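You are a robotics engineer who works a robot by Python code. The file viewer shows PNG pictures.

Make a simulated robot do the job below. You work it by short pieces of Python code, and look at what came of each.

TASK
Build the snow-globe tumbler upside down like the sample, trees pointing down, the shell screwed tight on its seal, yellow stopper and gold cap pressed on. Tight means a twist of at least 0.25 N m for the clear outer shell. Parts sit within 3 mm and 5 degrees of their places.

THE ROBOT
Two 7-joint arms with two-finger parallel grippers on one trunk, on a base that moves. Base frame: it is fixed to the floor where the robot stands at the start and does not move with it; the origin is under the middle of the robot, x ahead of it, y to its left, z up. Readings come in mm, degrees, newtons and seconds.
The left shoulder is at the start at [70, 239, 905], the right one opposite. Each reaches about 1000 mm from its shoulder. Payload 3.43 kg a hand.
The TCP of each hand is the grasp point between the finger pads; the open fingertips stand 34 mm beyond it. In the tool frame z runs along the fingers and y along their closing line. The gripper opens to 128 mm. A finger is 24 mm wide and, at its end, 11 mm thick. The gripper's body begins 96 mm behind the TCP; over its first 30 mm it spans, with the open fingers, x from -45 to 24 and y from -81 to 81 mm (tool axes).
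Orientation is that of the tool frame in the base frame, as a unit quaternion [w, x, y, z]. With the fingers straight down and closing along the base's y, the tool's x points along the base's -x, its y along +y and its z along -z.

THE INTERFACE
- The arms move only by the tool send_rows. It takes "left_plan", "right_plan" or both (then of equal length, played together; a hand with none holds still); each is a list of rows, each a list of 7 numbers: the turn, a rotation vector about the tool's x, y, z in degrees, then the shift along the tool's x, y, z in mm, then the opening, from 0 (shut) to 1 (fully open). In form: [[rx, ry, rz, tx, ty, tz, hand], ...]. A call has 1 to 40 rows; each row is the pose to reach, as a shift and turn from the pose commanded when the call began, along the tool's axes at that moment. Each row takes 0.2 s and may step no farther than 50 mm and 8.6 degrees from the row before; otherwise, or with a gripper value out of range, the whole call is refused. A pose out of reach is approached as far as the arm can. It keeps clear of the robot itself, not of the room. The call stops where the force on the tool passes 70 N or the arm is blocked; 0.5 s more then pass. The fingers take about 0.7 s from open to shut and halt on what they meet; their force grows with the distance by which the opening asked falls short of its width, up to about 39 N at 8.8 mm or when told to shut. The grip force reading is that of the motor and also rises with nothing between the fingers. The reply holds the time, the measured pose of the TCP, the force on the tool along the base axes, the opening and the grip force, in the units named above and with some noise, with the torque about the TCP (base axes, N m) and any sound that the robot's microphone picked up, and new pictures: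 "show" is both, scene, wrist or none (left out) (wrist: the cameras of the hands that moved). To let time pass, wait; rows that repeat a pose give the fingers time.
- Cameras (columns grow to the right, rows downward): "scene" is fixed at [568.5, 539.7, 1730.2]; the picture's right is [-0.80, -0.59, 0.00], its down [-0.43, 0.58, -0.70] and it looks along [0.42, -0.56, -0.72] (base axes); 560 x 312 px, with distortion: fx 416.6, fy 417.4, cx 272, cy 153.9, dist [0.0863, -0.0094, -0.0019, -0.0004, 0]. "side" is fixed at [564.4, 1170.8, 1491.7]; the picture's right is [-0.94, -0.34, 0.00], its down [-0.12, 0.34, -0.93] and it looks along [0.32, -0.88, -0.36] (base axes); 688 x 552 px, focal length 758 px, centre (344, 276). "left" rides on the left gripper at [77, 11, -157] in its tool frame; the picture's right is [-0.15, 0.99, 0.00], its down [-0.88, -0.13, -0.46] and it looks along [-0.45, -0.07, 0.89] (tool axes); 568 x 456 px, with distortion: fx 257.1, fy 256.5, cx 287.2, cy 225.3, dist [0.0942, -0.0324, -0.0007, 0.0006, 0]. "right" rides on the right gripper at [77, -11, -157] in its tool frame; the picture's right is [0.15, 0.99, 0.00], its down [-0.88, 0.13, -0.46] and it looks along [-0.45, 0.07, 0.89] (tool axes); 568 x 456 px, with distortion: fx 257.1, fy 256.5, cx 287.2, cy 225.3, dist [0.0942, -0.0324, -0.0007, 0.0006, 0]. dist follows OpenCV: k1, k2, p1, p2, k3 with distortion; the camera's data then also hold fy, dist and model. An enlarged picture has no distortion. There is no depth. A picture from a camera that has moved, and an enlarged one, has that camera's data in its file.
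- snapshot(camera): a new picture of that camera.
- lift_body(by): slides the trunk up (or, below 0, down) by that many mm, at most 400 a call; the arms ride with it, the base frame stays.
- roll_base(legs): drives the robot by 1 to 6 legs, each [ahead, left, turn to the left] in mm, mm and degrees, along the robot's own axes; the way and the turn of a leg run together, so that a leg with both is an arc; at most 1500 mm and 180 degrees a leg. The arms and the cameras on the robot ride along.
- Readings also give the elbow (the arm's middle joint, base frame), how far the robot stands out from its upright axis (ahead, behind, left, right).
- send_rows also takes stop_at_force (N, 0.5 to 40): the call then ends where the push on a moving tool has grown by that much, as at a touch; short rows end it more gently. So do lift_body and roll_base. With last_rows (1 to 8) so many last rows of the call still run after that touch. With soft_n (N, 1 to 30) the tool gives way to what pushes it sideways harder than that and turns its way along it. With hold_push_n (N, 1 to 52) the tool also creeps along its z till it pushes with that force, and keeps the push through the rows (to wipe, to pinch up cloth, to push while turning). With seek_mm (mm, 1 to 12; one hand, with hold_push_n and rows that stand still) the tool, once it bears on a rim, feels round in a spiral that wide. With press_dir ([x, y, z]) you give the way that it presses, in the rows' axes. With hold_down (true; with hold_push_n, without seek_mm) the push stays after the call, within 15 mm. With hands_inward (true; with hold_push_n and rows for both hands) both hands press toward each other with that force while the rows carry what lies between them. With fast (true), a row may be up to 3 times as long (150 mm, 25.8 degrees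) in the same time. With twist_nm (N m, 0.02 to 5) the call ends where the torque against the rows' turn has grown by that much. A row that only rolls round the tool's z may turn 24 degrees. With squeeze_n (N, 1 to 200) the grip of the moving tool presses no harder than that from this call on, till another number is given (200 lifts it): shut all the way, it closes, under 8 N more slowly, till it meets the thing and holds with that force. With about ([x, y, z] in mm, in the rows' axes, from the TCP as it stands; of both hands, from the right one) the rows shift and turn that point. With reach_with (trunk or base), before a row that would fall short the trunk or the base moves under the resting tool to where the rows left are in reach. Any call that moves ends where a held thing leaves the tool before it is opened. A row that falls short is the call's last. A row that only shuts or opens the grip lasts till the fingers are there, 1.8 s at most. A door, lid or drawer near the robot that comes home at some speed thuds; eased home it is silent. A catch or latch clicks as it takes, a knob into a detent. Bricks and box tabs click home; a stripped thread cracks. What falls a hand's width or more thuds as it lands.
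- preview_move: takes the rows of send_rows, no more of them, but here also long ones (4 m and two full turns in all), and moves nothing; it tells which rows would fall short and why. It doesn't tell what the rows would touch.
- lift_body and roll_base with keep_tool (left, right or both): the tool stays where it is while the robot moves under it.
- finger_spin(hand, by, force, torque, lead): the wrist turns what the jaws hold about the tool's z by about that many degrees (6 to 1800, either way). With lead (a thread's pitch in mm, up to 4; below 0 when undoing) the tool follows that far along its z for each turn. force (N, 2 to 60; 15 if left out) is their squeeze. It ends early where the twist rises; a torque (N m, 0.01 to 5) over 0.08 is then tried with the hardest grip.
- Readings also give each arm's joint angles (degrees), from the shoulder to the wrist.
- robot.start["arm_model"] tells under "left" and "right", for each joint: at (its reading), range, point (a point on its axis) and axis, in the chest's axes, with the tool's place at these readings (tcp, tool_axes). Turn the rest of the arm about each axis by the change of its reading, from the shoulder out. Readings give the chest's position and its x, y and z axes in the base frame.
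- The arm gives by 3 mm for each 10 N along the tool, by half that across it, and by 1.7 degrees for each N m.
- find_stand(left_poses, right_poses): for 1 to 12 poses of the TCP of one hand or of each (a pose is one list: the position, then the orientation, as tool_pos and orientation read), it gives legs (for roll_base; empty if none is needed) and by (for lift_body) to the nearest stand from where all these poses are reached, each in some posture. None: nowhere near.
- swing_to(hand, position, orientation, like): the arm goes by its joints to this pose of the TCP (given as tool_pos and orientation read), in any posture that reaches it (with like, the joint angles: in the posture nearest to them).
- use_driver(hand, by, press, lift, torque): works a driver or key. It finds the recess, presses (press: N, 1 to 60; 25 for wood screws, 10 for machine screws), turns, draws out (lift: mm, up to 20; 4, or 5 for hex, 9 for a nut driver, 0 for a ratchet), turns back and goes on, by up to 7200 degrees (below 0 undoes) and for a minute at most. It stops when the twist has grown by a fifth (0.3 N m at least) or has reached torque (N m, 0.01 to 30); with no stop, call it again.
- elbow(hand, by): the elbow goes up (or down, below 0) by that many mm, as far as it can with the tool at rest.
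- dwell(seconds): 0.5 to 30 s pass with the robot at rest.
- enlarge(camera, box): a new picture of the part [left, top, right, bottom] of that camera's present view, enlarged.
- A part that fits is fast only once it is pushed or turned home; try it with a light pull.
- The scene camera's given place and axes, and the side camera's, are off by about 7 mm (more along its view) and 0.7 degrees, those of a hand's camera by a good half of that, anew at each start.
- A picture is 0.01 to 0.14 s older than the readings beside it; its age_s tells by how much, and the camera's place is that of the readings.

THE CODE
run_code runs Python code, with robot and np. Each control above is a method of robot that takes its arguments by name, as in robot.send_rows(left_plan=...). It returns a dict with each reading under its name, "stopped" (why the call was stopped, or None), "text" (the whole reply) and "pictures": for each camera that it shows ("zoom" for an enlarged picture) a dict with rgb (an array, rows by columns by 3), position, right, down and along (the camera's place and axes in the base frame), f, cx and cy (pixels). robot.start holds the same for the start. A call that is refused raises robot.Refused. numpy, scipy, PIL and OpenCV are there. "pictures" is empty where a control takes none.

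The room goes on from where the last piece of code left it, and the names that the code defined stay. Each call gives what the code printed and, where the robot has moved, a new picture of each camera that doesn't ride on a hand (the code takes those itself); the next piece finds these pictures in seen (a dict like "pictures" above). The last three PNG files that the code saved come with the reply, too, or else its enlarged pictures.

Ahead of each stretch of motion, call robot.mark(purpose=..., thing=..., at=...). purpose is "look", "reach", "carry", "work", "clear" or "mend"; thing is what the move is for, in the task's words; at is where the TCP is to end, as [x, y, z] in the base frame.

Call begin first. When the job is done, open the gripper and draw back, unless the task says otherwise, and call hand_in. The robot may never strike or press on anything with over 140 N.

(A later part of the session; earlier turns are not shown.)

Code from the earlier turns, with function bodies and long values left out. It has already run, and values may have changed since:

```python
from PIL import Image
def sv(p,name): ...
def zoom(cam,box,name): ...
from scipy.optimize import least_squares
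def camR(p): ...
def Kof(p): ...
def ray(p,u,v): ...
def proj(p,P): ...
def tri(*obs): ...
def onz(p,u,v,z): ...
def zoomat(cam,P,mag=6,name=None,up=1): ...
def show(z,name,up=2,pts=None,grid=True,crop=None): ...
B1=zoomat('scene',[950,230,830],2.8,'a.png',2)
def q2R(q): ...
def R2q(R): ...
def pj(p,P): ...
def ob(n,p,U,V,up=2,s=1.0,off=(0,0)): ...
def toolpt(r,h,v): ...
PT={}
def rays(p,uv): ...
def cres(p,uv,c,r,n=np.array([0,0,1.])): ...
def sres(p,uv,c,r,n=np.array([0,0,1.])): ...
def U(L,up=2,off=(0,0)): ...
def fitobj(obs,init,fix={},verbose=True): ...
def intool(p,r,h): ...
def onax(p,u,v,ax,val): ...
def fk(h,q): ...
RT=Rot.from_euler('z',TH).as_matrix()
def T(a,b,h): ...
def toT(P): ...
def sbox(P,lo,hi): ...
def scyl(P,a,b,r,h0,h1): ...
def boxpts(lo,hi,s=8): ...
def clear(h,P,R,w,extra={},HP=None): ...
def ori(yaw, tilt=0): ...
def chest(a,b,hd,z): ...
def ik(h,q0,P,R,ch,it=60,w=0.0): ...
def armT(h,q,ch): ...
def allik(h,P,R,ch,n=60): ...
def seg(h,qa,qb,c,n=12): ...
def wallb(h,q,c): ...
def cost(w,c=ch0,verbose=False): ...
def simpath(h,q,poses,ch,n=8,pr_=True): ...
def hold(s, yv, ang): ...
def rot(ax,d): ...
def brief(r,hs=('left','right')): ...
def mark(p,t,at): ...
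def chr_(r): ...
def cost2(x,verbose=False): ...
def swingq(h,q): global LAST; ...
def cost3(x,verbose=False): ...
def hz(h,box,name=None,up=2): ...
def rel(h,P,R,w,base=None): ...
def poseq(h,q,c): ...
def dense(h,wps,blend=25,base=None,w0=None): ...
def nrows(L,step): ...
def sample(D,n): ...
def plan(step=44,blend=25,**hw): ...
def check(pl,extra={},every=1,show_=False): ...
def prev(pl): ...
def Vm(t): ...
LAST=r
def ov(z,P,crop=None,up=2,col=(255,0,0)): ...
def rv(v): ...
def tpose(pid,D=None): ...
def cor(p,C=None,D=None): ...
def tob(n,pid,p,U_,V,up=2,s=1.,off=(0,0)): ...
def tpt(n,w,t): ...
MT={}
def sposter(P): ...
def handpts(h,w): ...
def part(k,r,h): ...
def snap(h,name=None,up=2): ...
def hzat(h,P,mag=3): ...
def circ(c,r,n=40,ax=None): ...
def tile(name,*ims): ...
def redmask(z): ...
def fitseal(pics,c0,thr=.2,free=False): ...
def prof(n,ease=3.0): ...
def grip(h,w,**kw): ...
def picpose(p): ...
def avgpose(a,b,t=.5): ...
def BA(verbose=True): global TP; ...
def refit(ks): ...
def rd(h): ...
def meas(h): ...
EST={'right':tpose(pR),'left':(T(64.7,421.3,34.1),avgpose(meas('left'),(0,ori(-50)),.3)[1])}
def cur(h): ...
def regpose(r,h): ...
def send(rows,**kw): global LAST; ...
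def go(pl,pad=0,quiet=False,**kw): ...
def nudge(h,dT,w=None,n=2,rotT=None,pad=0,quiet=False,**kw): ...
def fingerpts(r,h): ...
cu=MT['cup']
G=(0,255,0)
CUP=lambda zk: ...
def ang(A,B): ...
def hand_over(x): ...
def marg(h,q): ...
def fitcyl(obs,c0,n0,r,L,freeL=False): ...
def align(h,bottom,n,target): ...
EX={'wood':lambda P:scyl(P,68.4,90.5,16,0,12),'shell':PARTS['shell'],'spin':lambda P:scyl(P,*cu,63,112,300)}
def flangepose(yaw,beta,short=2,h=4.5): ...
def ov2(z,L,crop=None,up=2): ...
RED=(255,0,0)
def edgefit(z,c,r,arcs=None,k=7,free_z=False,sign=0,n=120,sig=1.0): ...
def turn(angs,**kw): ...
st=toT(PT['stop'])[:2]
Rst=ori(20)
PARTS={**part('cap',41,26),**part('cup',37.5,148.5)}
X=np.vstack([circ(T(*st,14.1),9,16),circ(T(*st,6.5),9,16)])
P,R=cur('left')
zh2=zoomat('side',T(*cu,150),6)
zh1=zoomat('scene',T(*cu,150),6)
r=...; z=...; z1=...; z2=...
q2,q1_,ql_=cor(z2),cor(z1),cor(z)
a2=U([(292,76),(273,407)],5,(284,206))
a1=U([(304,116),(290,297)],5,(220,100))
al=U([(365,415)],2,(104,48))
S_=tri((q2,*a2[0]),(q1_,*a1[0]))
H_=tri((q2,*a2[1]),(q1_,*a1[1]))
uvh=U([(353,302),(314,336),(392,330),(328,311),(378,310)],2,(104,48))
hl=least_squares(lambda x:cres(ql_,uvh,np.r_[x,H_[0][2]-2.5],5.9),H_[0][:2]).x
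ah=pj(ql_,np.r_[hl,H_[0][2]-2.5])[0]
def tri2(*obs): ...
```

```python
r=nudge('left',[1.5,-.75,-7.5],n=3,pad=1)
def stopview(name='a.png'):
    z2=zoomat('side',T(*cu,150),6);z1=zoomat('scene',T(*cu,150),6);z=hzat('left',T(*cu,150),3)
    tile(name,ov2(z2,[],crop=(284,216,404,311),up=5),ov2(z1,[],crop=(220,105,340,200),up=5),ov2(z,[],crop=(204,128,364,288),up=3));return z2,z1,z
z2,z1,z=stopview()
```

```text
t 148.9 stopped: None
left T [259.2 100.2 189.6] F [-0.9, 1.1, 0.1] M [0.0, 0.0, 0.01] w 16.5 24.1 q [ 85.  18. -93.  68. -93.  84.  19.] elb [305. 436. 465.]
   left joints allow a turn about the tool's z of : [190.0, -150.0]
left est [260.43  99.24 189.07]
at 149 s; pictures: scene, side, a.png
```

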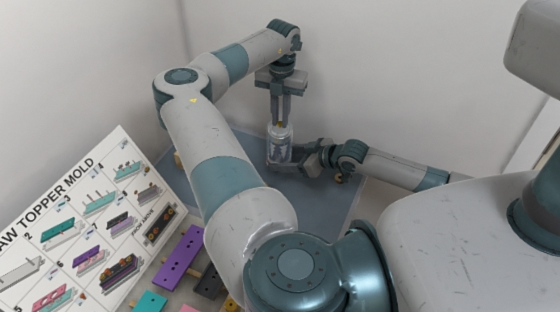

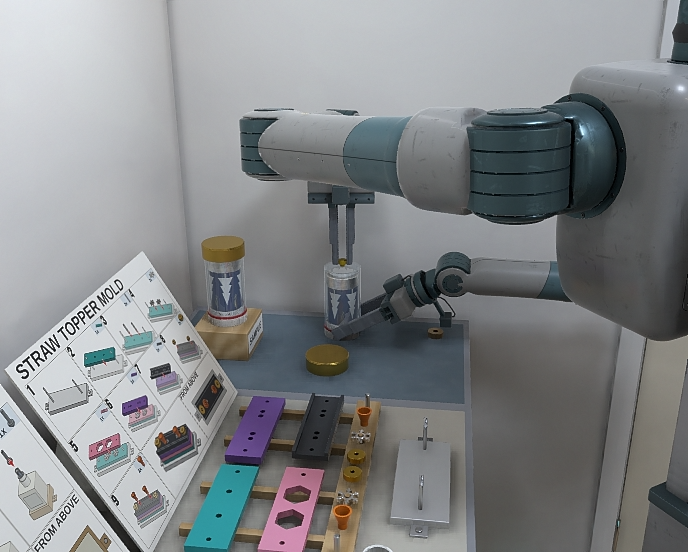

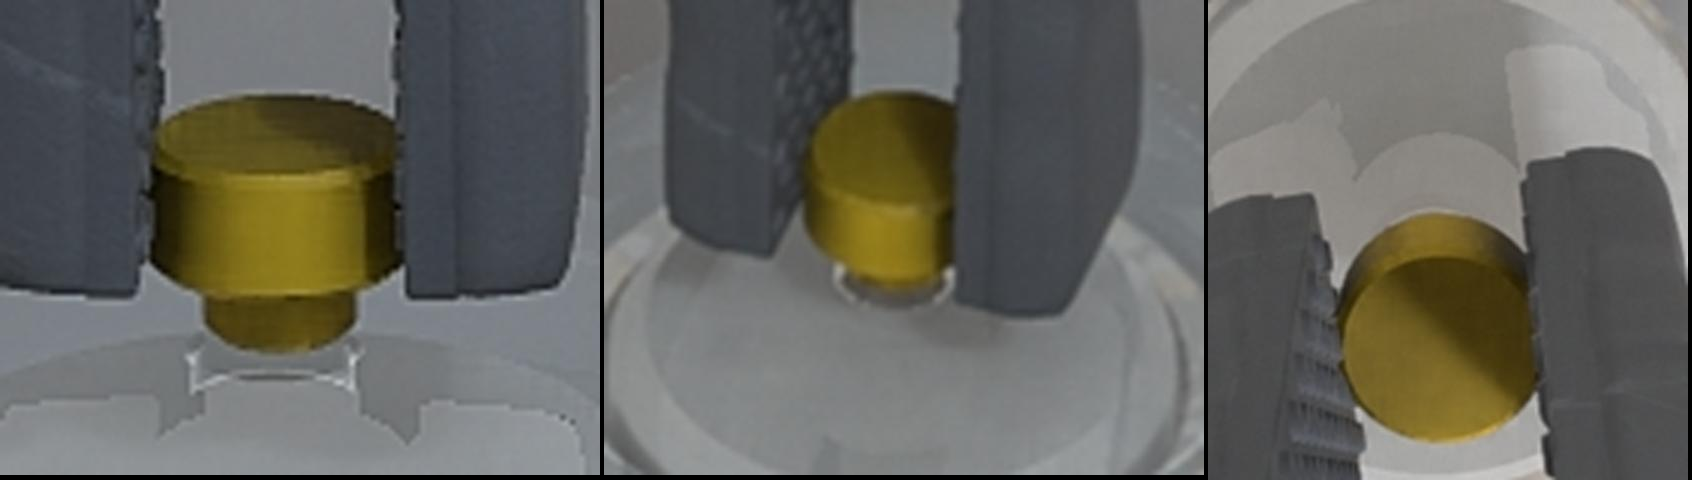

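```python
P,R=cur('left');mark('work','yellow stopper',P-[0,0,8.3])
r=go({'left':[(P+RT@[.4,0,-d],R,0) for d in(.7,1.6,2.6,3.6,4.8,6,7.2,8.4,9.5,10.5,11.5,12.5,13.5,14.5)]},stop_at_force=20,squeeze_n=35)
z2,z1,z=stopview()
```

```text
t 151.8 stopped: None
left T [258.8  98.7 184.1] F [0.6, -1.3, 14.7] M [0.07, 0.0, 0.01] w 16.3 36.7 q [ 84.  18. -93.  68. -93.  83.  19.] elb [305. 436. 462.]
   left joints allow a turn about the tool's z of : [190.0, -150.0]
   heard : snap
left est [259.    98.33 183.87] meas [259.    98.33 183.87]
at 152 s; pictures: scene, side, a.png
```

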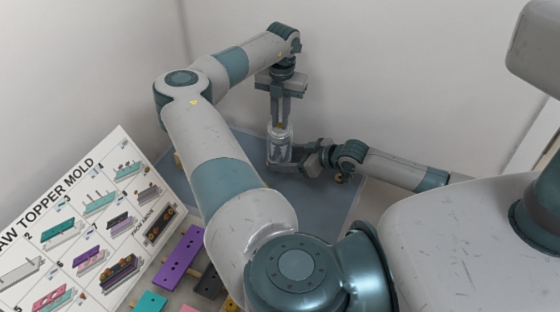

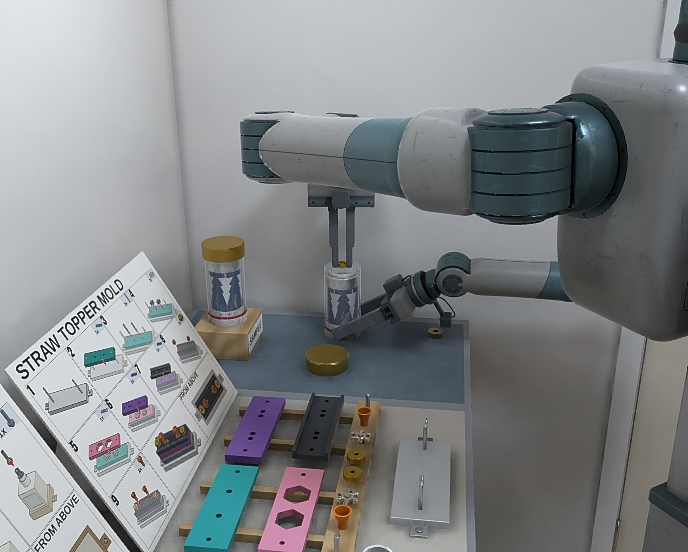

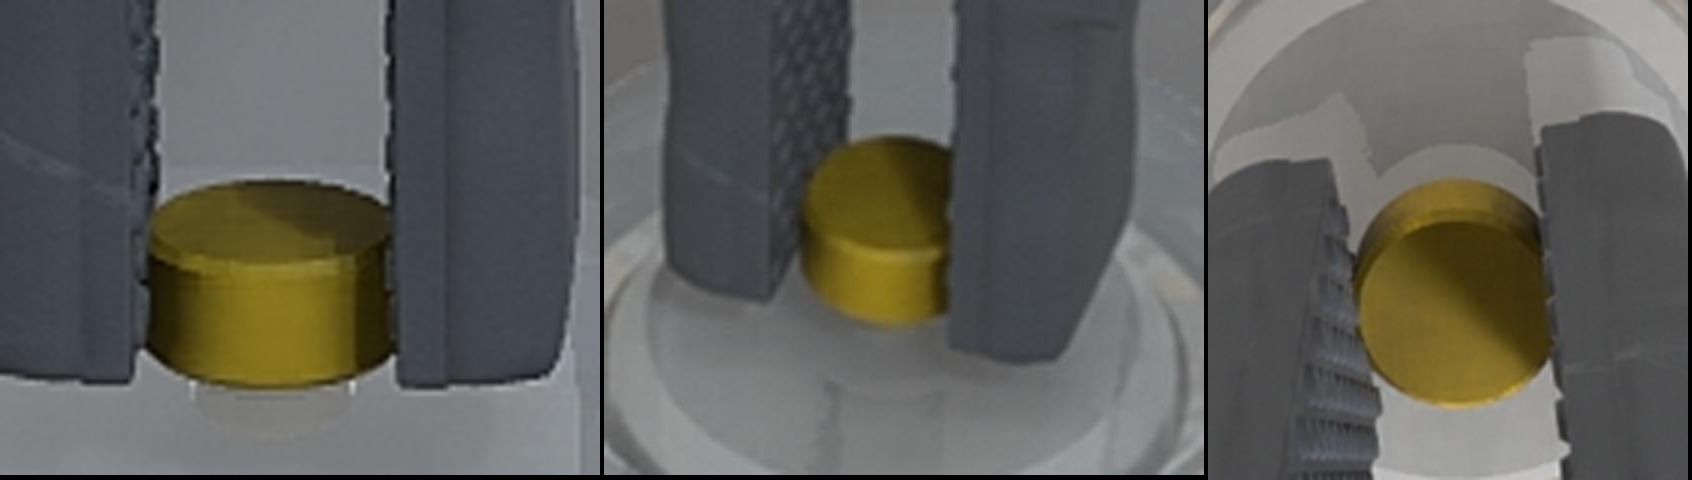

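```python
r=nudge('left',[0,0,-3.5],n=3,pad=1)
z2,z1,z=stopview()
```

```text
t 152.7 stopped: None
left T [258.6  98.7 184.1] F [-1.3, 1.6, 22.0] M [0.08, -0.01, 0.0] w 16.3 36.4 q [ 84.  18. -93.  67. -93.  83.  19.] elb [305. 436. 462.]
   left joints allow a turn about the tool's z of : [190.0, -150.0]
left est [258.87  98.35 183.87]
at 153 s; pictures: scene, side, a.png
```

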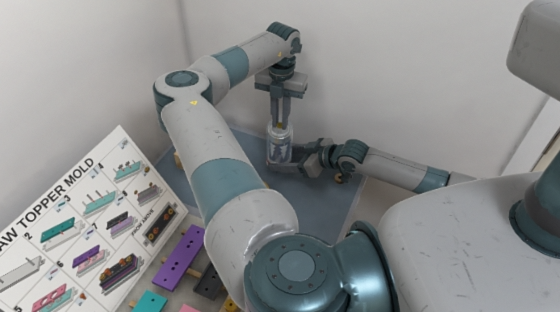

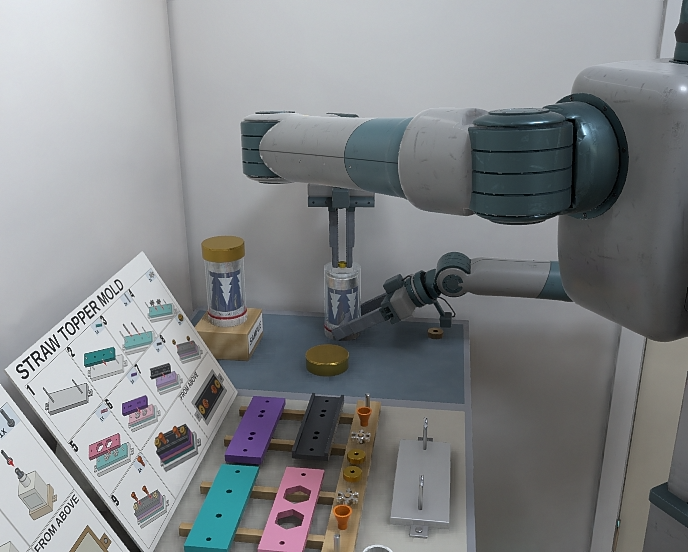

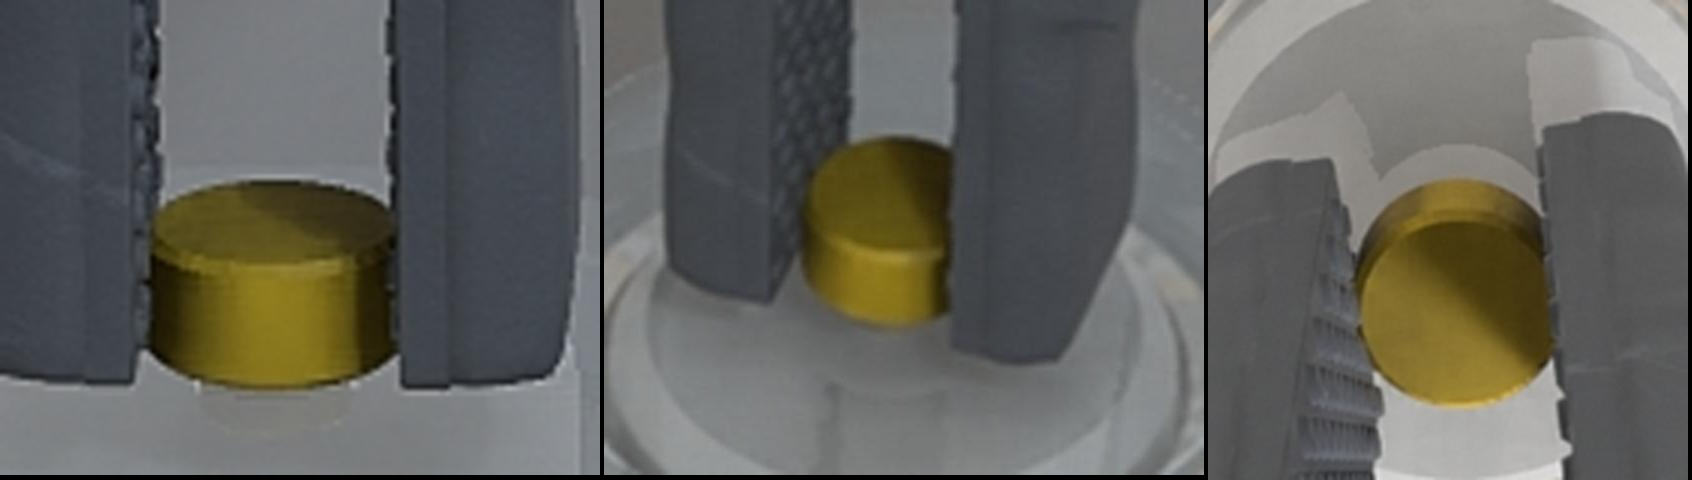

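```python
P,R=cur('left');r=go({'left':[(P+[0,0,d],R,0) for d in(4,8,11,12.5,13.2,13.2,13.2)]})
z2,z1,z=stopview()
```

```text
t 154.2 stopped: None
left T [259.3  98.7 184.2] F [-1.4, -0.4, -1.7] M [-0.07, 0.01, 0.02] w 16.3 36.3 q [ 84.  18. -93.  68. -93.  83.  19.] elb [308. 439. 460.]
   left_mean force : [-0.15, -0.69, -2.09]
   right_mean force : [-0.19, 0.87, -0.35]
   left joints allow a turn about the tool's z of : [190.0, -150.0]
left est [259.86  98.76 184.1 ] meas [259.86  98.76 184.1 ]
at 154 s; pictures: scene, side, a.png
```

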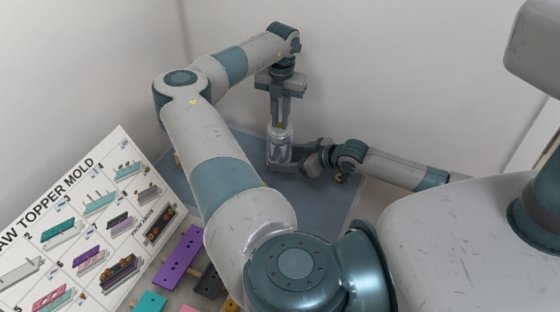

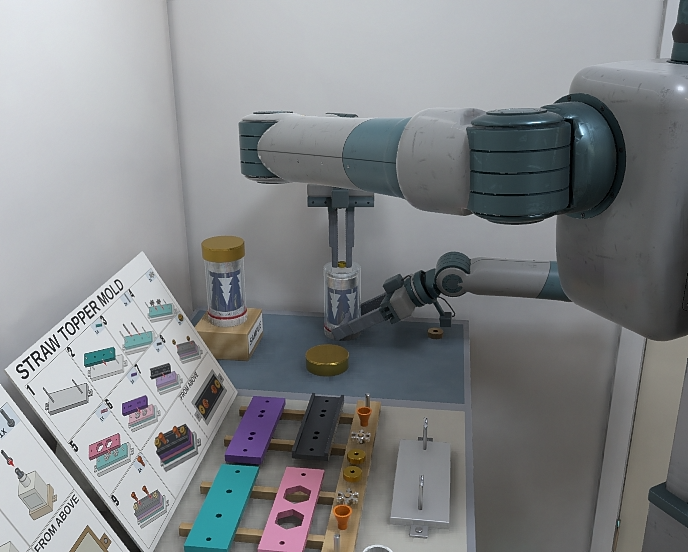

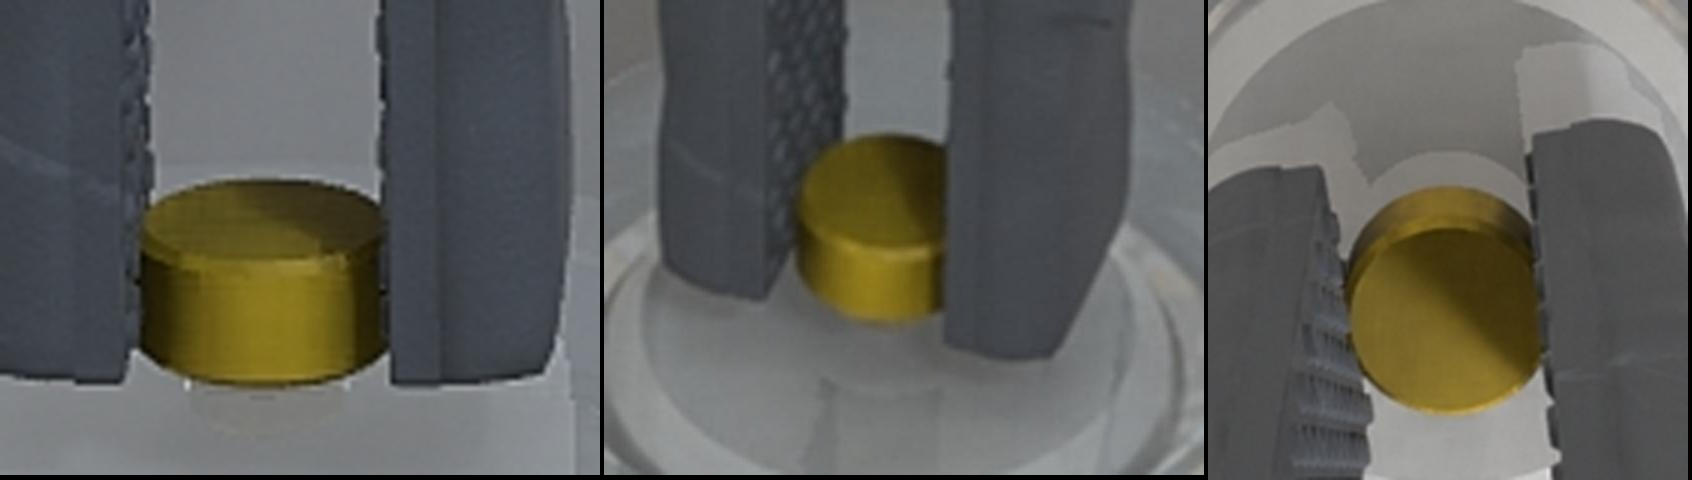

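```python
cp=MT['cap'];P0,R0=cur('left');Rc=ori(55);PARTS={**part('cap',41,26),**part('cup',37.5,149)}
mark('clear','yellow stopper',P0+[0,0,35]);r=nudge('left',[0,0,1],w=36,n=1,quiet=True,pad=1);P0,R0=cur('left')
p1=plan(left=[(P0+[0,0,38],R0,50),(T(cp[0],cp[1]-10,205),ori(70),90),(T(*cp,130),Rc,100),(T(*cp,70),Rc,100)],step=42,blend=14);check(p1,PARTS)
mark('reach','gold cap',T(*cp,41));r=go(p1,pad=1)
z=hzat('left',T(*cp,25),2.4);z2=zoomat('side',T(265,170,85),3.6)
X=np.vstack([circ(T(*cp,27.1),41.1,24),circ(T(*cp,1.5),41.1,24)])
tile('a.png',ov2(z,[(X-[0,0,1.7],G),(fingerpts(LAST,'left'),RED)],crop=(84,58,484,398)),ov2(z2,[(X,G),(fingerpts(LAST,'left')+[0,0,1.7],RED)],up=1))
```

```text
left 11 rows; q [  76.   36.  -99.   94. -103.   74.  -10.] err 0.0 elbow [371. 557. 409.] min elbow b 436 {'wall': 16.8, 'table': 36.0, 'cap': 13.6, 'cup': 15.3}
hands apart 69.5
t 158.1 stopped: None
left T [267.9 251.9  72. ] F [0.5, 0.3, 0.5] M [0.02, 0.0, -0.01] w 100.2 0.0 q [  76.   36.  -99.   94. -103.   74.  -10.] elb [371. 556. 412.]
   left joints allow a turn about the tool's z of : [160.0, -190.0]
left est [268.73 249.74  70.5 ] meas [268.63 251.36  71.67]
at 158 s; pictures: scene, side, a.png
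```

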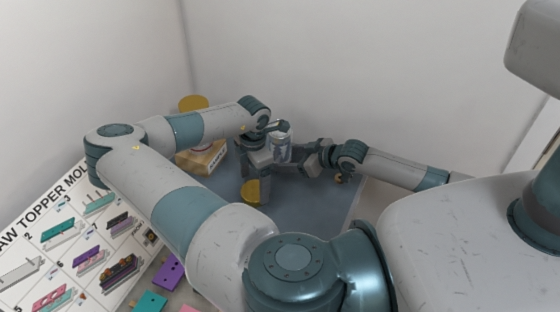

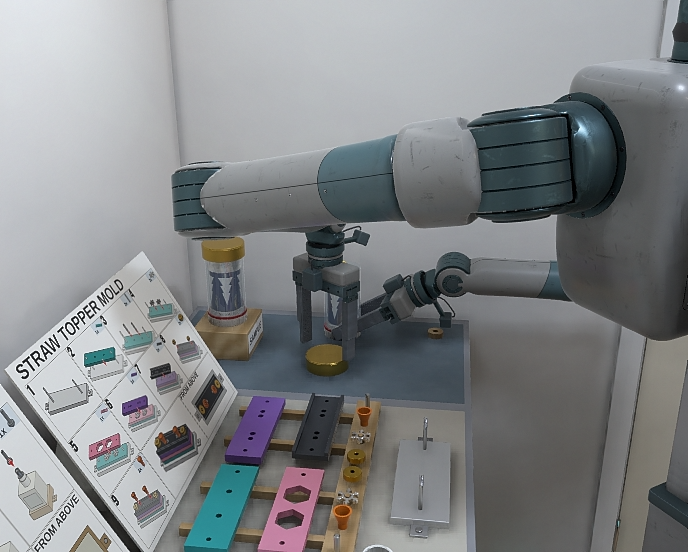

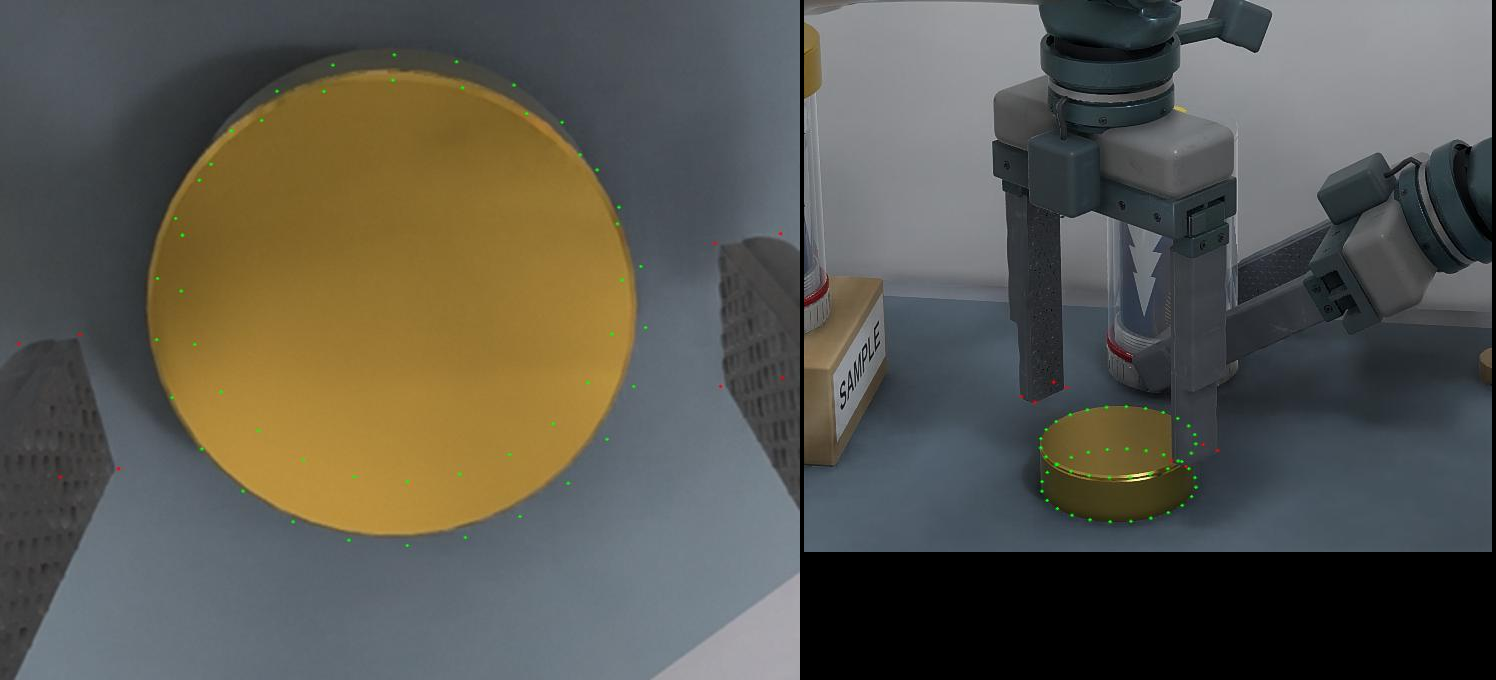

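```python
EST['left']=(T(268.85,251.8,70.8),EST['left'][1])
r=go(plan(left=[(T(*cp,39),Rc,96)],step=20),pad=1,quiet=True)
r=grip('left',0,squeeze_n=35)
zc0=hzat('left',T(*cp,25),2.2)
if 78<r['left_grip_width']<84:
    P0=cur('left')[0];Rq=ori(8);tc=np.array([260.1,100.3])
    p1=plan(left=[(P0+[0,0,150],ori(35),0),(T(265,205,228),ori(20),0),(T(*tc,232),Rq,0),(T(*tc,204),Rq,0)],step=42,blend=14);check(p1,PARTS)
    print(min(scyl(toT(circ(P+R@[0,0,39.5],41.1,30)),*tc,37.5,0,150).min() for P,R,w in p1['left']))
    mark('carry','gold cap',T(*tc,175));r=go(p1,pad=1)
    def capview():
        z2=zoomat('side',T(*tc,160),6);z1=zoomat('scene',T(*tc,160),6);z=hzat('left',T(*tc,120),1.9)
        tile('a.png',ov2(z2,[],crop=(194,146,494,406)),ov2(z1,[],crop=(170,26,390,286)));show(z,'b.png',2,crop=(124,70,444,420));return z2,z1,z
    z2,z1,z=capview()
```

```text
t 160.4 stopped: None
left T [267.8 249.5  39.6] F [-0.2, 0.8, -0.4] M [-0.06, 0.02, 0.01] w 81.1 34.2 q [  73.   35.  -99.   91. -105.   72.  -11.] elb [363. 556. 394.]
   left_mean force : [0.1, 0.2, 0.28]
   right_mean force : [-0.24, 0.15, 0.53]
   left joints allow a turn about the tool's z of : [160.0, -190.0]
left est [268.68 248.95  38.92]
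left 12 rows; q [ 87.  18. -94.  68. -91.  84. -68.] err 0.0 elbow [309. 433. 480.] min elbow b 433 {'wall': 48.5, 'table': 18.4, 'cap': -0.3, 'cup': 21.2}
hands apart 67.8
14.940214188558402
t 163.9 stopped: None
left T [259.   98.2 204.7] F [0.2, -0.6, -1.7] M [0.02, -0.01, -0.01] w 81.1 34.3 q [ 87.  18. -94.  68. -91.  84. -68.] elb [307. 434. 479.]
   left joints allow a turn about the tool's z of : [100.0, -240.0]
left est [259.79  99.71 204.23] meas [259.08  98.34 204.77]
at 164 s; pictures: scene, side, a.png, b.png
```

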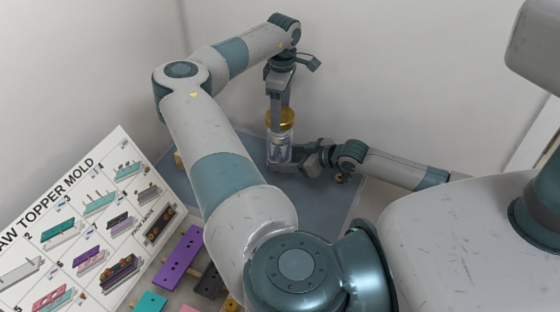

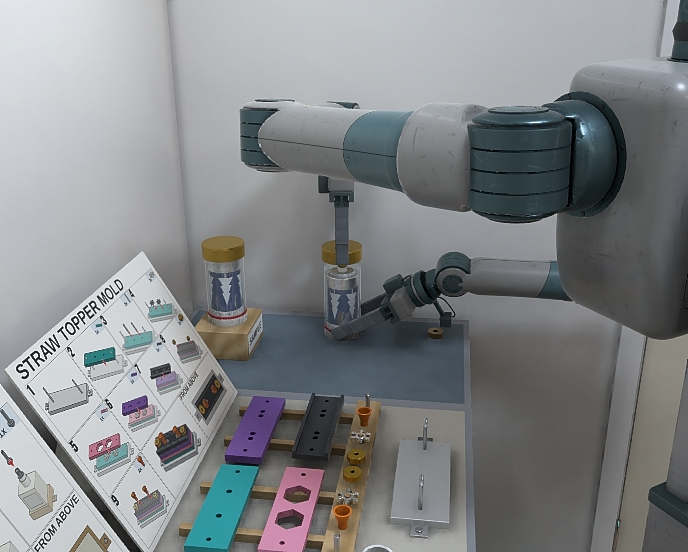

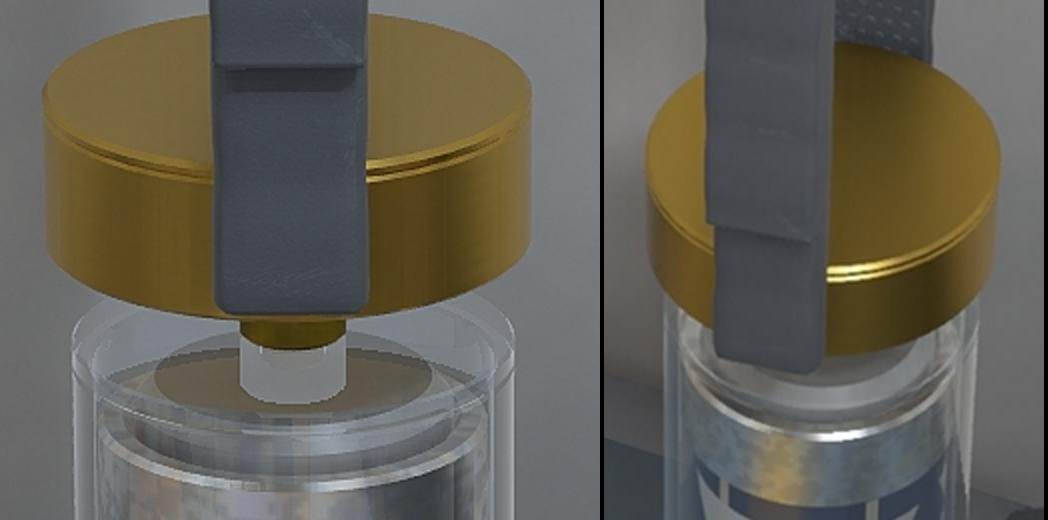

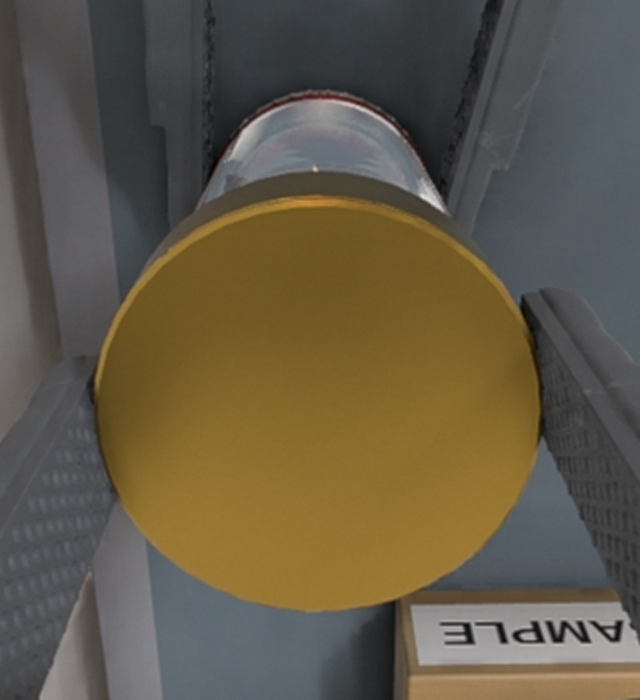

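```python
o2=(194,146);o1=(170,26);ol=(124,70)
oc=[(z2,U([(44,140),(46,230),(531,140),(531,230)],2,o2),None,'r'),(z2,U([(150,303),(430,303),(200,314),(380,314)],2,o2),'z0','r'),
    (z1,U([(646-604,185),(647-604,225),(999-604,185),(996-604,230)],2,o1),None,'r'),(z1,U([(840-604,355),(920-604,335)],2,o1),'z0','r')]
Vc=fitobj(oc,dict(x=1065,y=-175,z0=966,r=41.1))
os_=[(z2,U([(72,380),(74,500),(514,380),(514,500)],2,o2),None,'r'),(z1,U([(662-604,340),(665-604,500),(979-604,340),(970-604,500)],2,o1),None,'r')]
Vs=fitobj(os_,dict(x=1065,y=-175,r=37.45))
print('fixed: cap',toT([Vc['x'],Vc['y'],Vc['z0']]),'shell',toT([Vs['x'],Vs['y'],0]))
P,R=cur('left');ec=edgefit(z,P+R@[0,0,14],41.1,arcs=[(55,70),(105,180)],k=6)
m=redmask(z)>.14;v,u=np.nonzero(m[:160]);er=np.c_[u,v].astype(float);er=er[np.abs(cres(cor(z),er,T(*tc,18),38))<5];print(len(ec),len(er))
V1=fitobj(oc[:1]+[(z,ec,'zt','r')],dict(x=1065,y=-175,zt=990,r=41.1),dict(r=41.1));V2=fitobj(os_[:1]+[(z,er,'zt','r2')],dict(x=1065,y=-175,zt=818,r=37.45,r2=38),dict(r=37.45,zt=817.8))
print('left+side: cap',toT([V1['x'],V1['y'],V1['zt']]),'base',toT([V2['x'],V2['y'],V2['zt']]),'tool tilt',np.degrees(R[:,2]@RT))
```

```text
{'x': 1066.1, 'y': -175.21, 'z0': 966.85, 'r': 40.64} rms 0.44
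{'x': 1065.53, 'y': -175.31, 'r': 37.35} rms 0.36
fixed: cap [260.82  99.47 167.05] shell [ 260.24   99.49 -799.8 ]
60 89
{'x': 1066.27, 'y': -174.76, 'zt': 989.66, 'r': 41.1} rms 0.63
{'x': 1065.43, 'y': -174.75, 'r2': 37.64, 'r': 37.45, 'zt': 817.8} rms 0.44
left+side: cap [261.08  99.87 189.86] base [260.26 100.06  18.  ] tool tilt [ -0.02   0.06 -57.3 ]
at 164 s; pictures: none, as the robot has not moved
```

```python
P,R=cur('left');mark('work','gold cap',P-[0,0,30])
r=go({'left':[(P+RT@[-.75,.1,-d],R,0) for d in(4,9,13,16,18,20,22,24,26,28,30,31.5,33,34.5,36,37.5,39,40)]},stop_at_force=24)
def capfit():
    z2=zoomat('side',T(*tc,150),6);z1=zoomat('scene',T(*tc,150),6);X=np.vstack([circ(T(260.25,100,136.8),41.05,24),circ(T(260.25,100,162.9),41.05,24)])
    tile('a.png',ov2(z2,[(X,G)],crop=(194,166,494,406)),ov2(z1,[(X,G)],crop=(170,46,390,286)))
capfit()
```

```text
t 167.6 stopped: None
left T [258.5  99.4 172.1] F [-2.5, 3.1, 17.3] M [0.15, 0.04, 0.02] w 81.1 34.7 q [ 84.  17. -95.  66. -93.  82. -69.] elb [304. 433. 460.]
   left joints allow a turn about the tool's z of : [100.0, -240.0]
   heard : snap
left est [258.68  99.3  172.24] meas [258.68  99.3  172.24]
at 168 s; pictures: scene, side, a.png
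```

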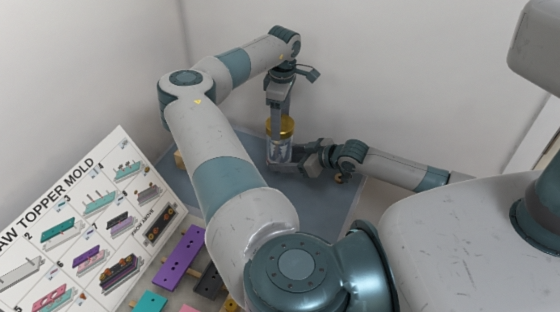

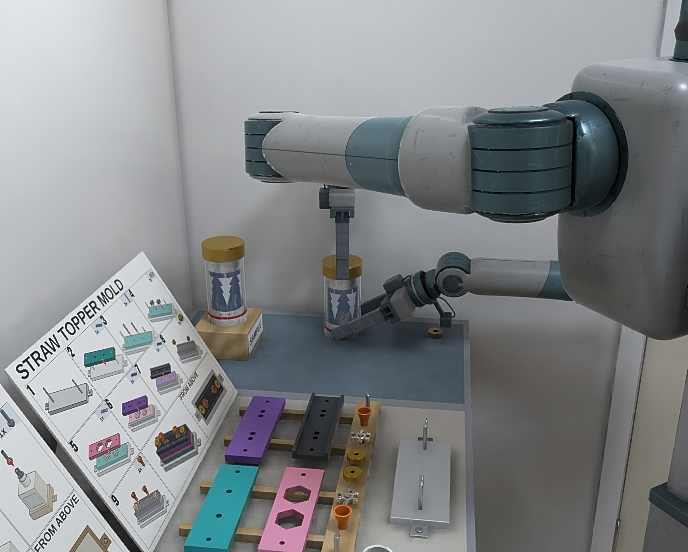

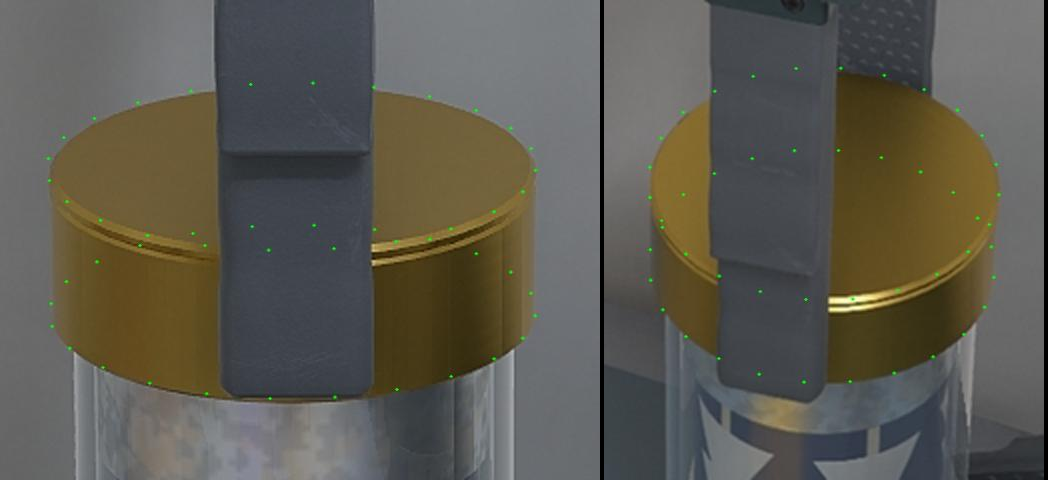

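```python
P,R=cur('left');r=go({'left':[(P+[0,0,d],R,0) for d in(4,7.5,10,11.2,11.8,11.8,11.8)]})
capfit()
```

```text
t 169.1 stopped: None
left T [258.4  97.9 174.1] F [-0.1, 0.8, -6.4] M [0.08, -0.02, 0.01] w 81.1 33.8 q [ 84.  18. -95.  67. -93.  82. -68.] elb [304. 434. 464.]
   left_mean force : [0.38, 0.57, -5.41]
   right_mean force : [-0.07, -0.12, 1.52]
   left joints allow a turn about the tool's z of : [100.0, -240.0]
left est [258.23  98.26 173.62] meas [258.23  98.26 173.62]
at 169 s; pictures: scene, side, a.png
```

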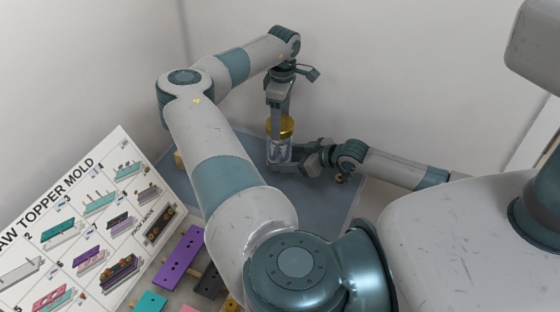

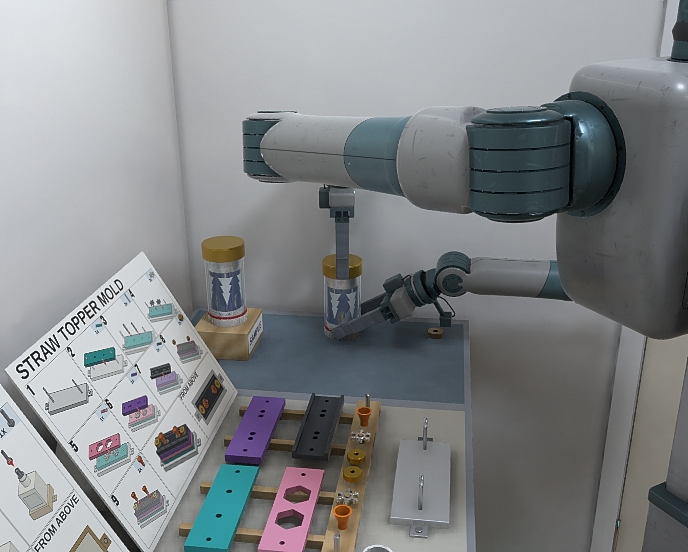

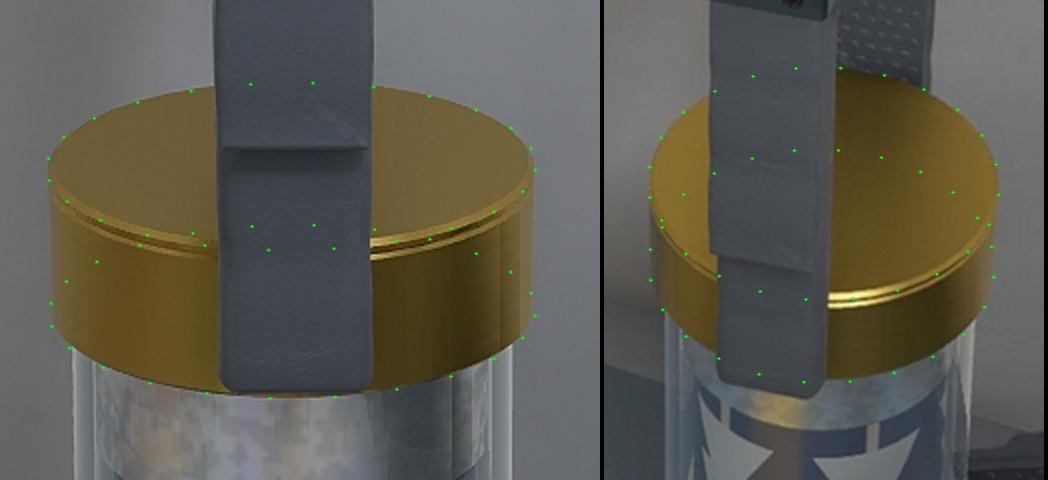

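```python
PL,RL=cur('left');PR,RR=cur('right');mark('clear','snow-globe tumbler',T(215,215,300))
r=go({'left':[(PL-[0,0,2.5],RL,0),(PL-[0,0,2.5],RL,104)]},quiet=True)
r=grip('right',104,quiet=True)
PL,RL=cur('left');PR,RR=cur('right')
p1=plan(left=[(PL+[0,0,70],RL,104),(T(215,215,300),RL,104)],right=[(PR-RR[:,2]*140,RR,104)],step=34,blend=14);check(p1,{'cup':lambda P:scyl(P,*tc,41,0,163),'wood':EX['wood']})
r=go(p1)
z2=zoomat('side',T(*tc,82),5.6);zs=zoomat('side',T(*MT['sample'],142),5.25);zr=hzat('right',T(*tc,80),2.2)
tile('a.png',ov2(zs,[],crop=(204,10,484,542)),ov2(z2,[],crop=(204,10,484,542)),ov2(zr,[],crop=(144,0,444,453))[::-1,::-1])
X=np.vstack([PT[n] for n in('wood','pu1','pu2','bl1','bl2','sn1','nu1','te1','po1','po3','la1','la2','tree','potop')]);z3=zoomat('side',T(300,350,80),2.0);tile('b.png',ov2(z3,[(X,G)],up=1))
```

```text
left 9 rows; q [ 94.  32. -91.  99. -86.  91. -50.] err 0.0 elbow [366. 518. 535.] min elbow b 431 {'wall': 41.2, 'cup': 9.4}
right 9 rows; q [ 33.  28. -56. 107.  29. -44.  17.] err 0.0 elbow [-418.  141.  189.] min elbow b 141 {'wall': 51.6, 'table': 8.2, 'cup': 10.6, 'wood': 27.0}
hands apart 76.8
t 173.6 stopped: None
left T [215.  216.1 300.7] F [0.7, -0.3, -0.5] M [-0.03, 0.02, 0.03] w 104.0 0.1 q [ 95.  32. -92. 100. -86.  90. -50.] elb [362. 521. 540.]
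right T [118.9 119.7 104.9] F [-0.1, 0.4, -0.5] M [-0.01, 0.01, 0.0] w 103.6 0.1 q [ 32.  28. -55. 107.  28. -45.  17.] elb [-418.  148.  184.]
   left joints allow a turn about the tool's z of : [120.0, -220.0]
   right joints allow a turn about the tool's z of : [140.0, -310.0]
left est [215.04 215.38 300.24] meas [215.12 216.27 300.8 ]
right est [116.89 118.29 104.66] meas [118.66 118.82 105.16]
at 174 s; pictures: scene, side, a.png, b.png
```

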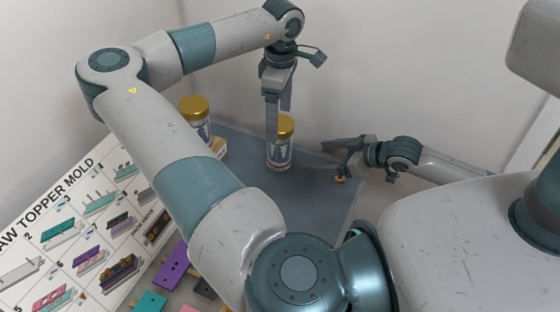

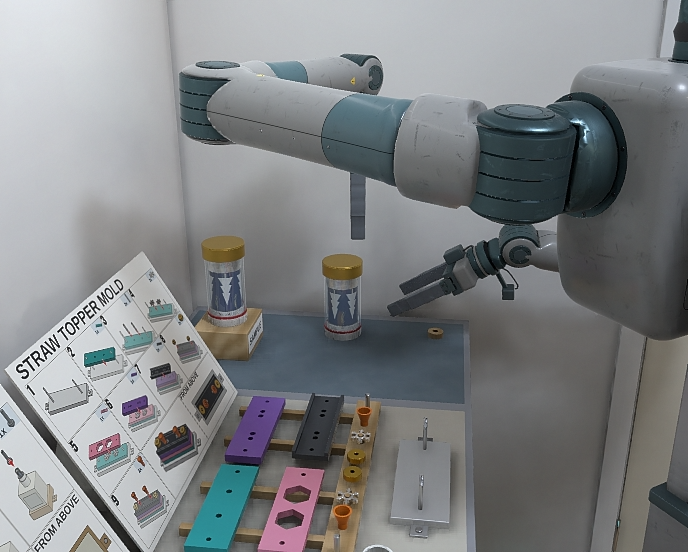

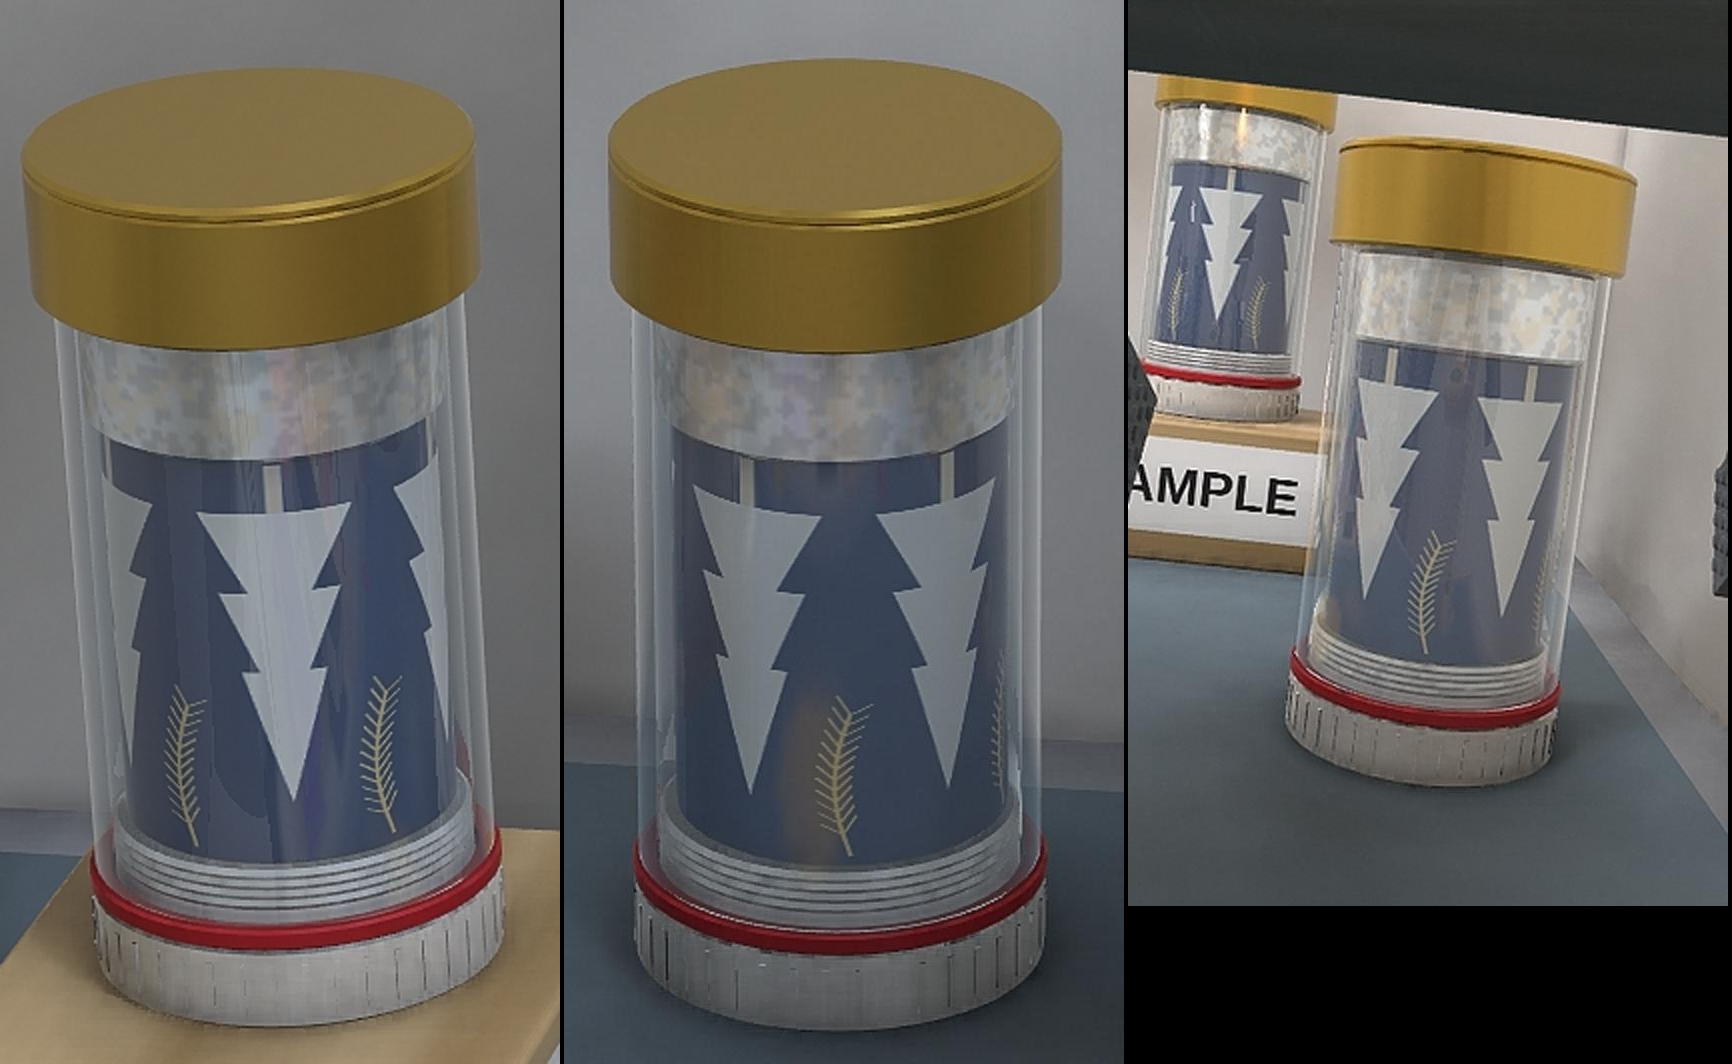

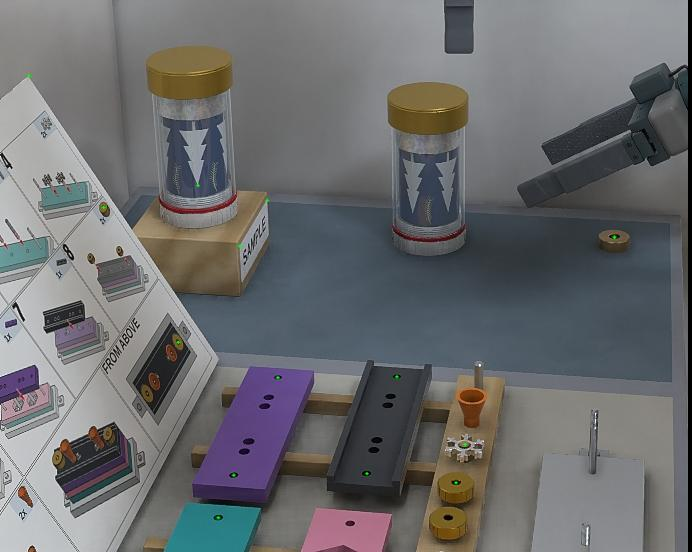

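Request:
hand_in()

```text
Handed in.
```

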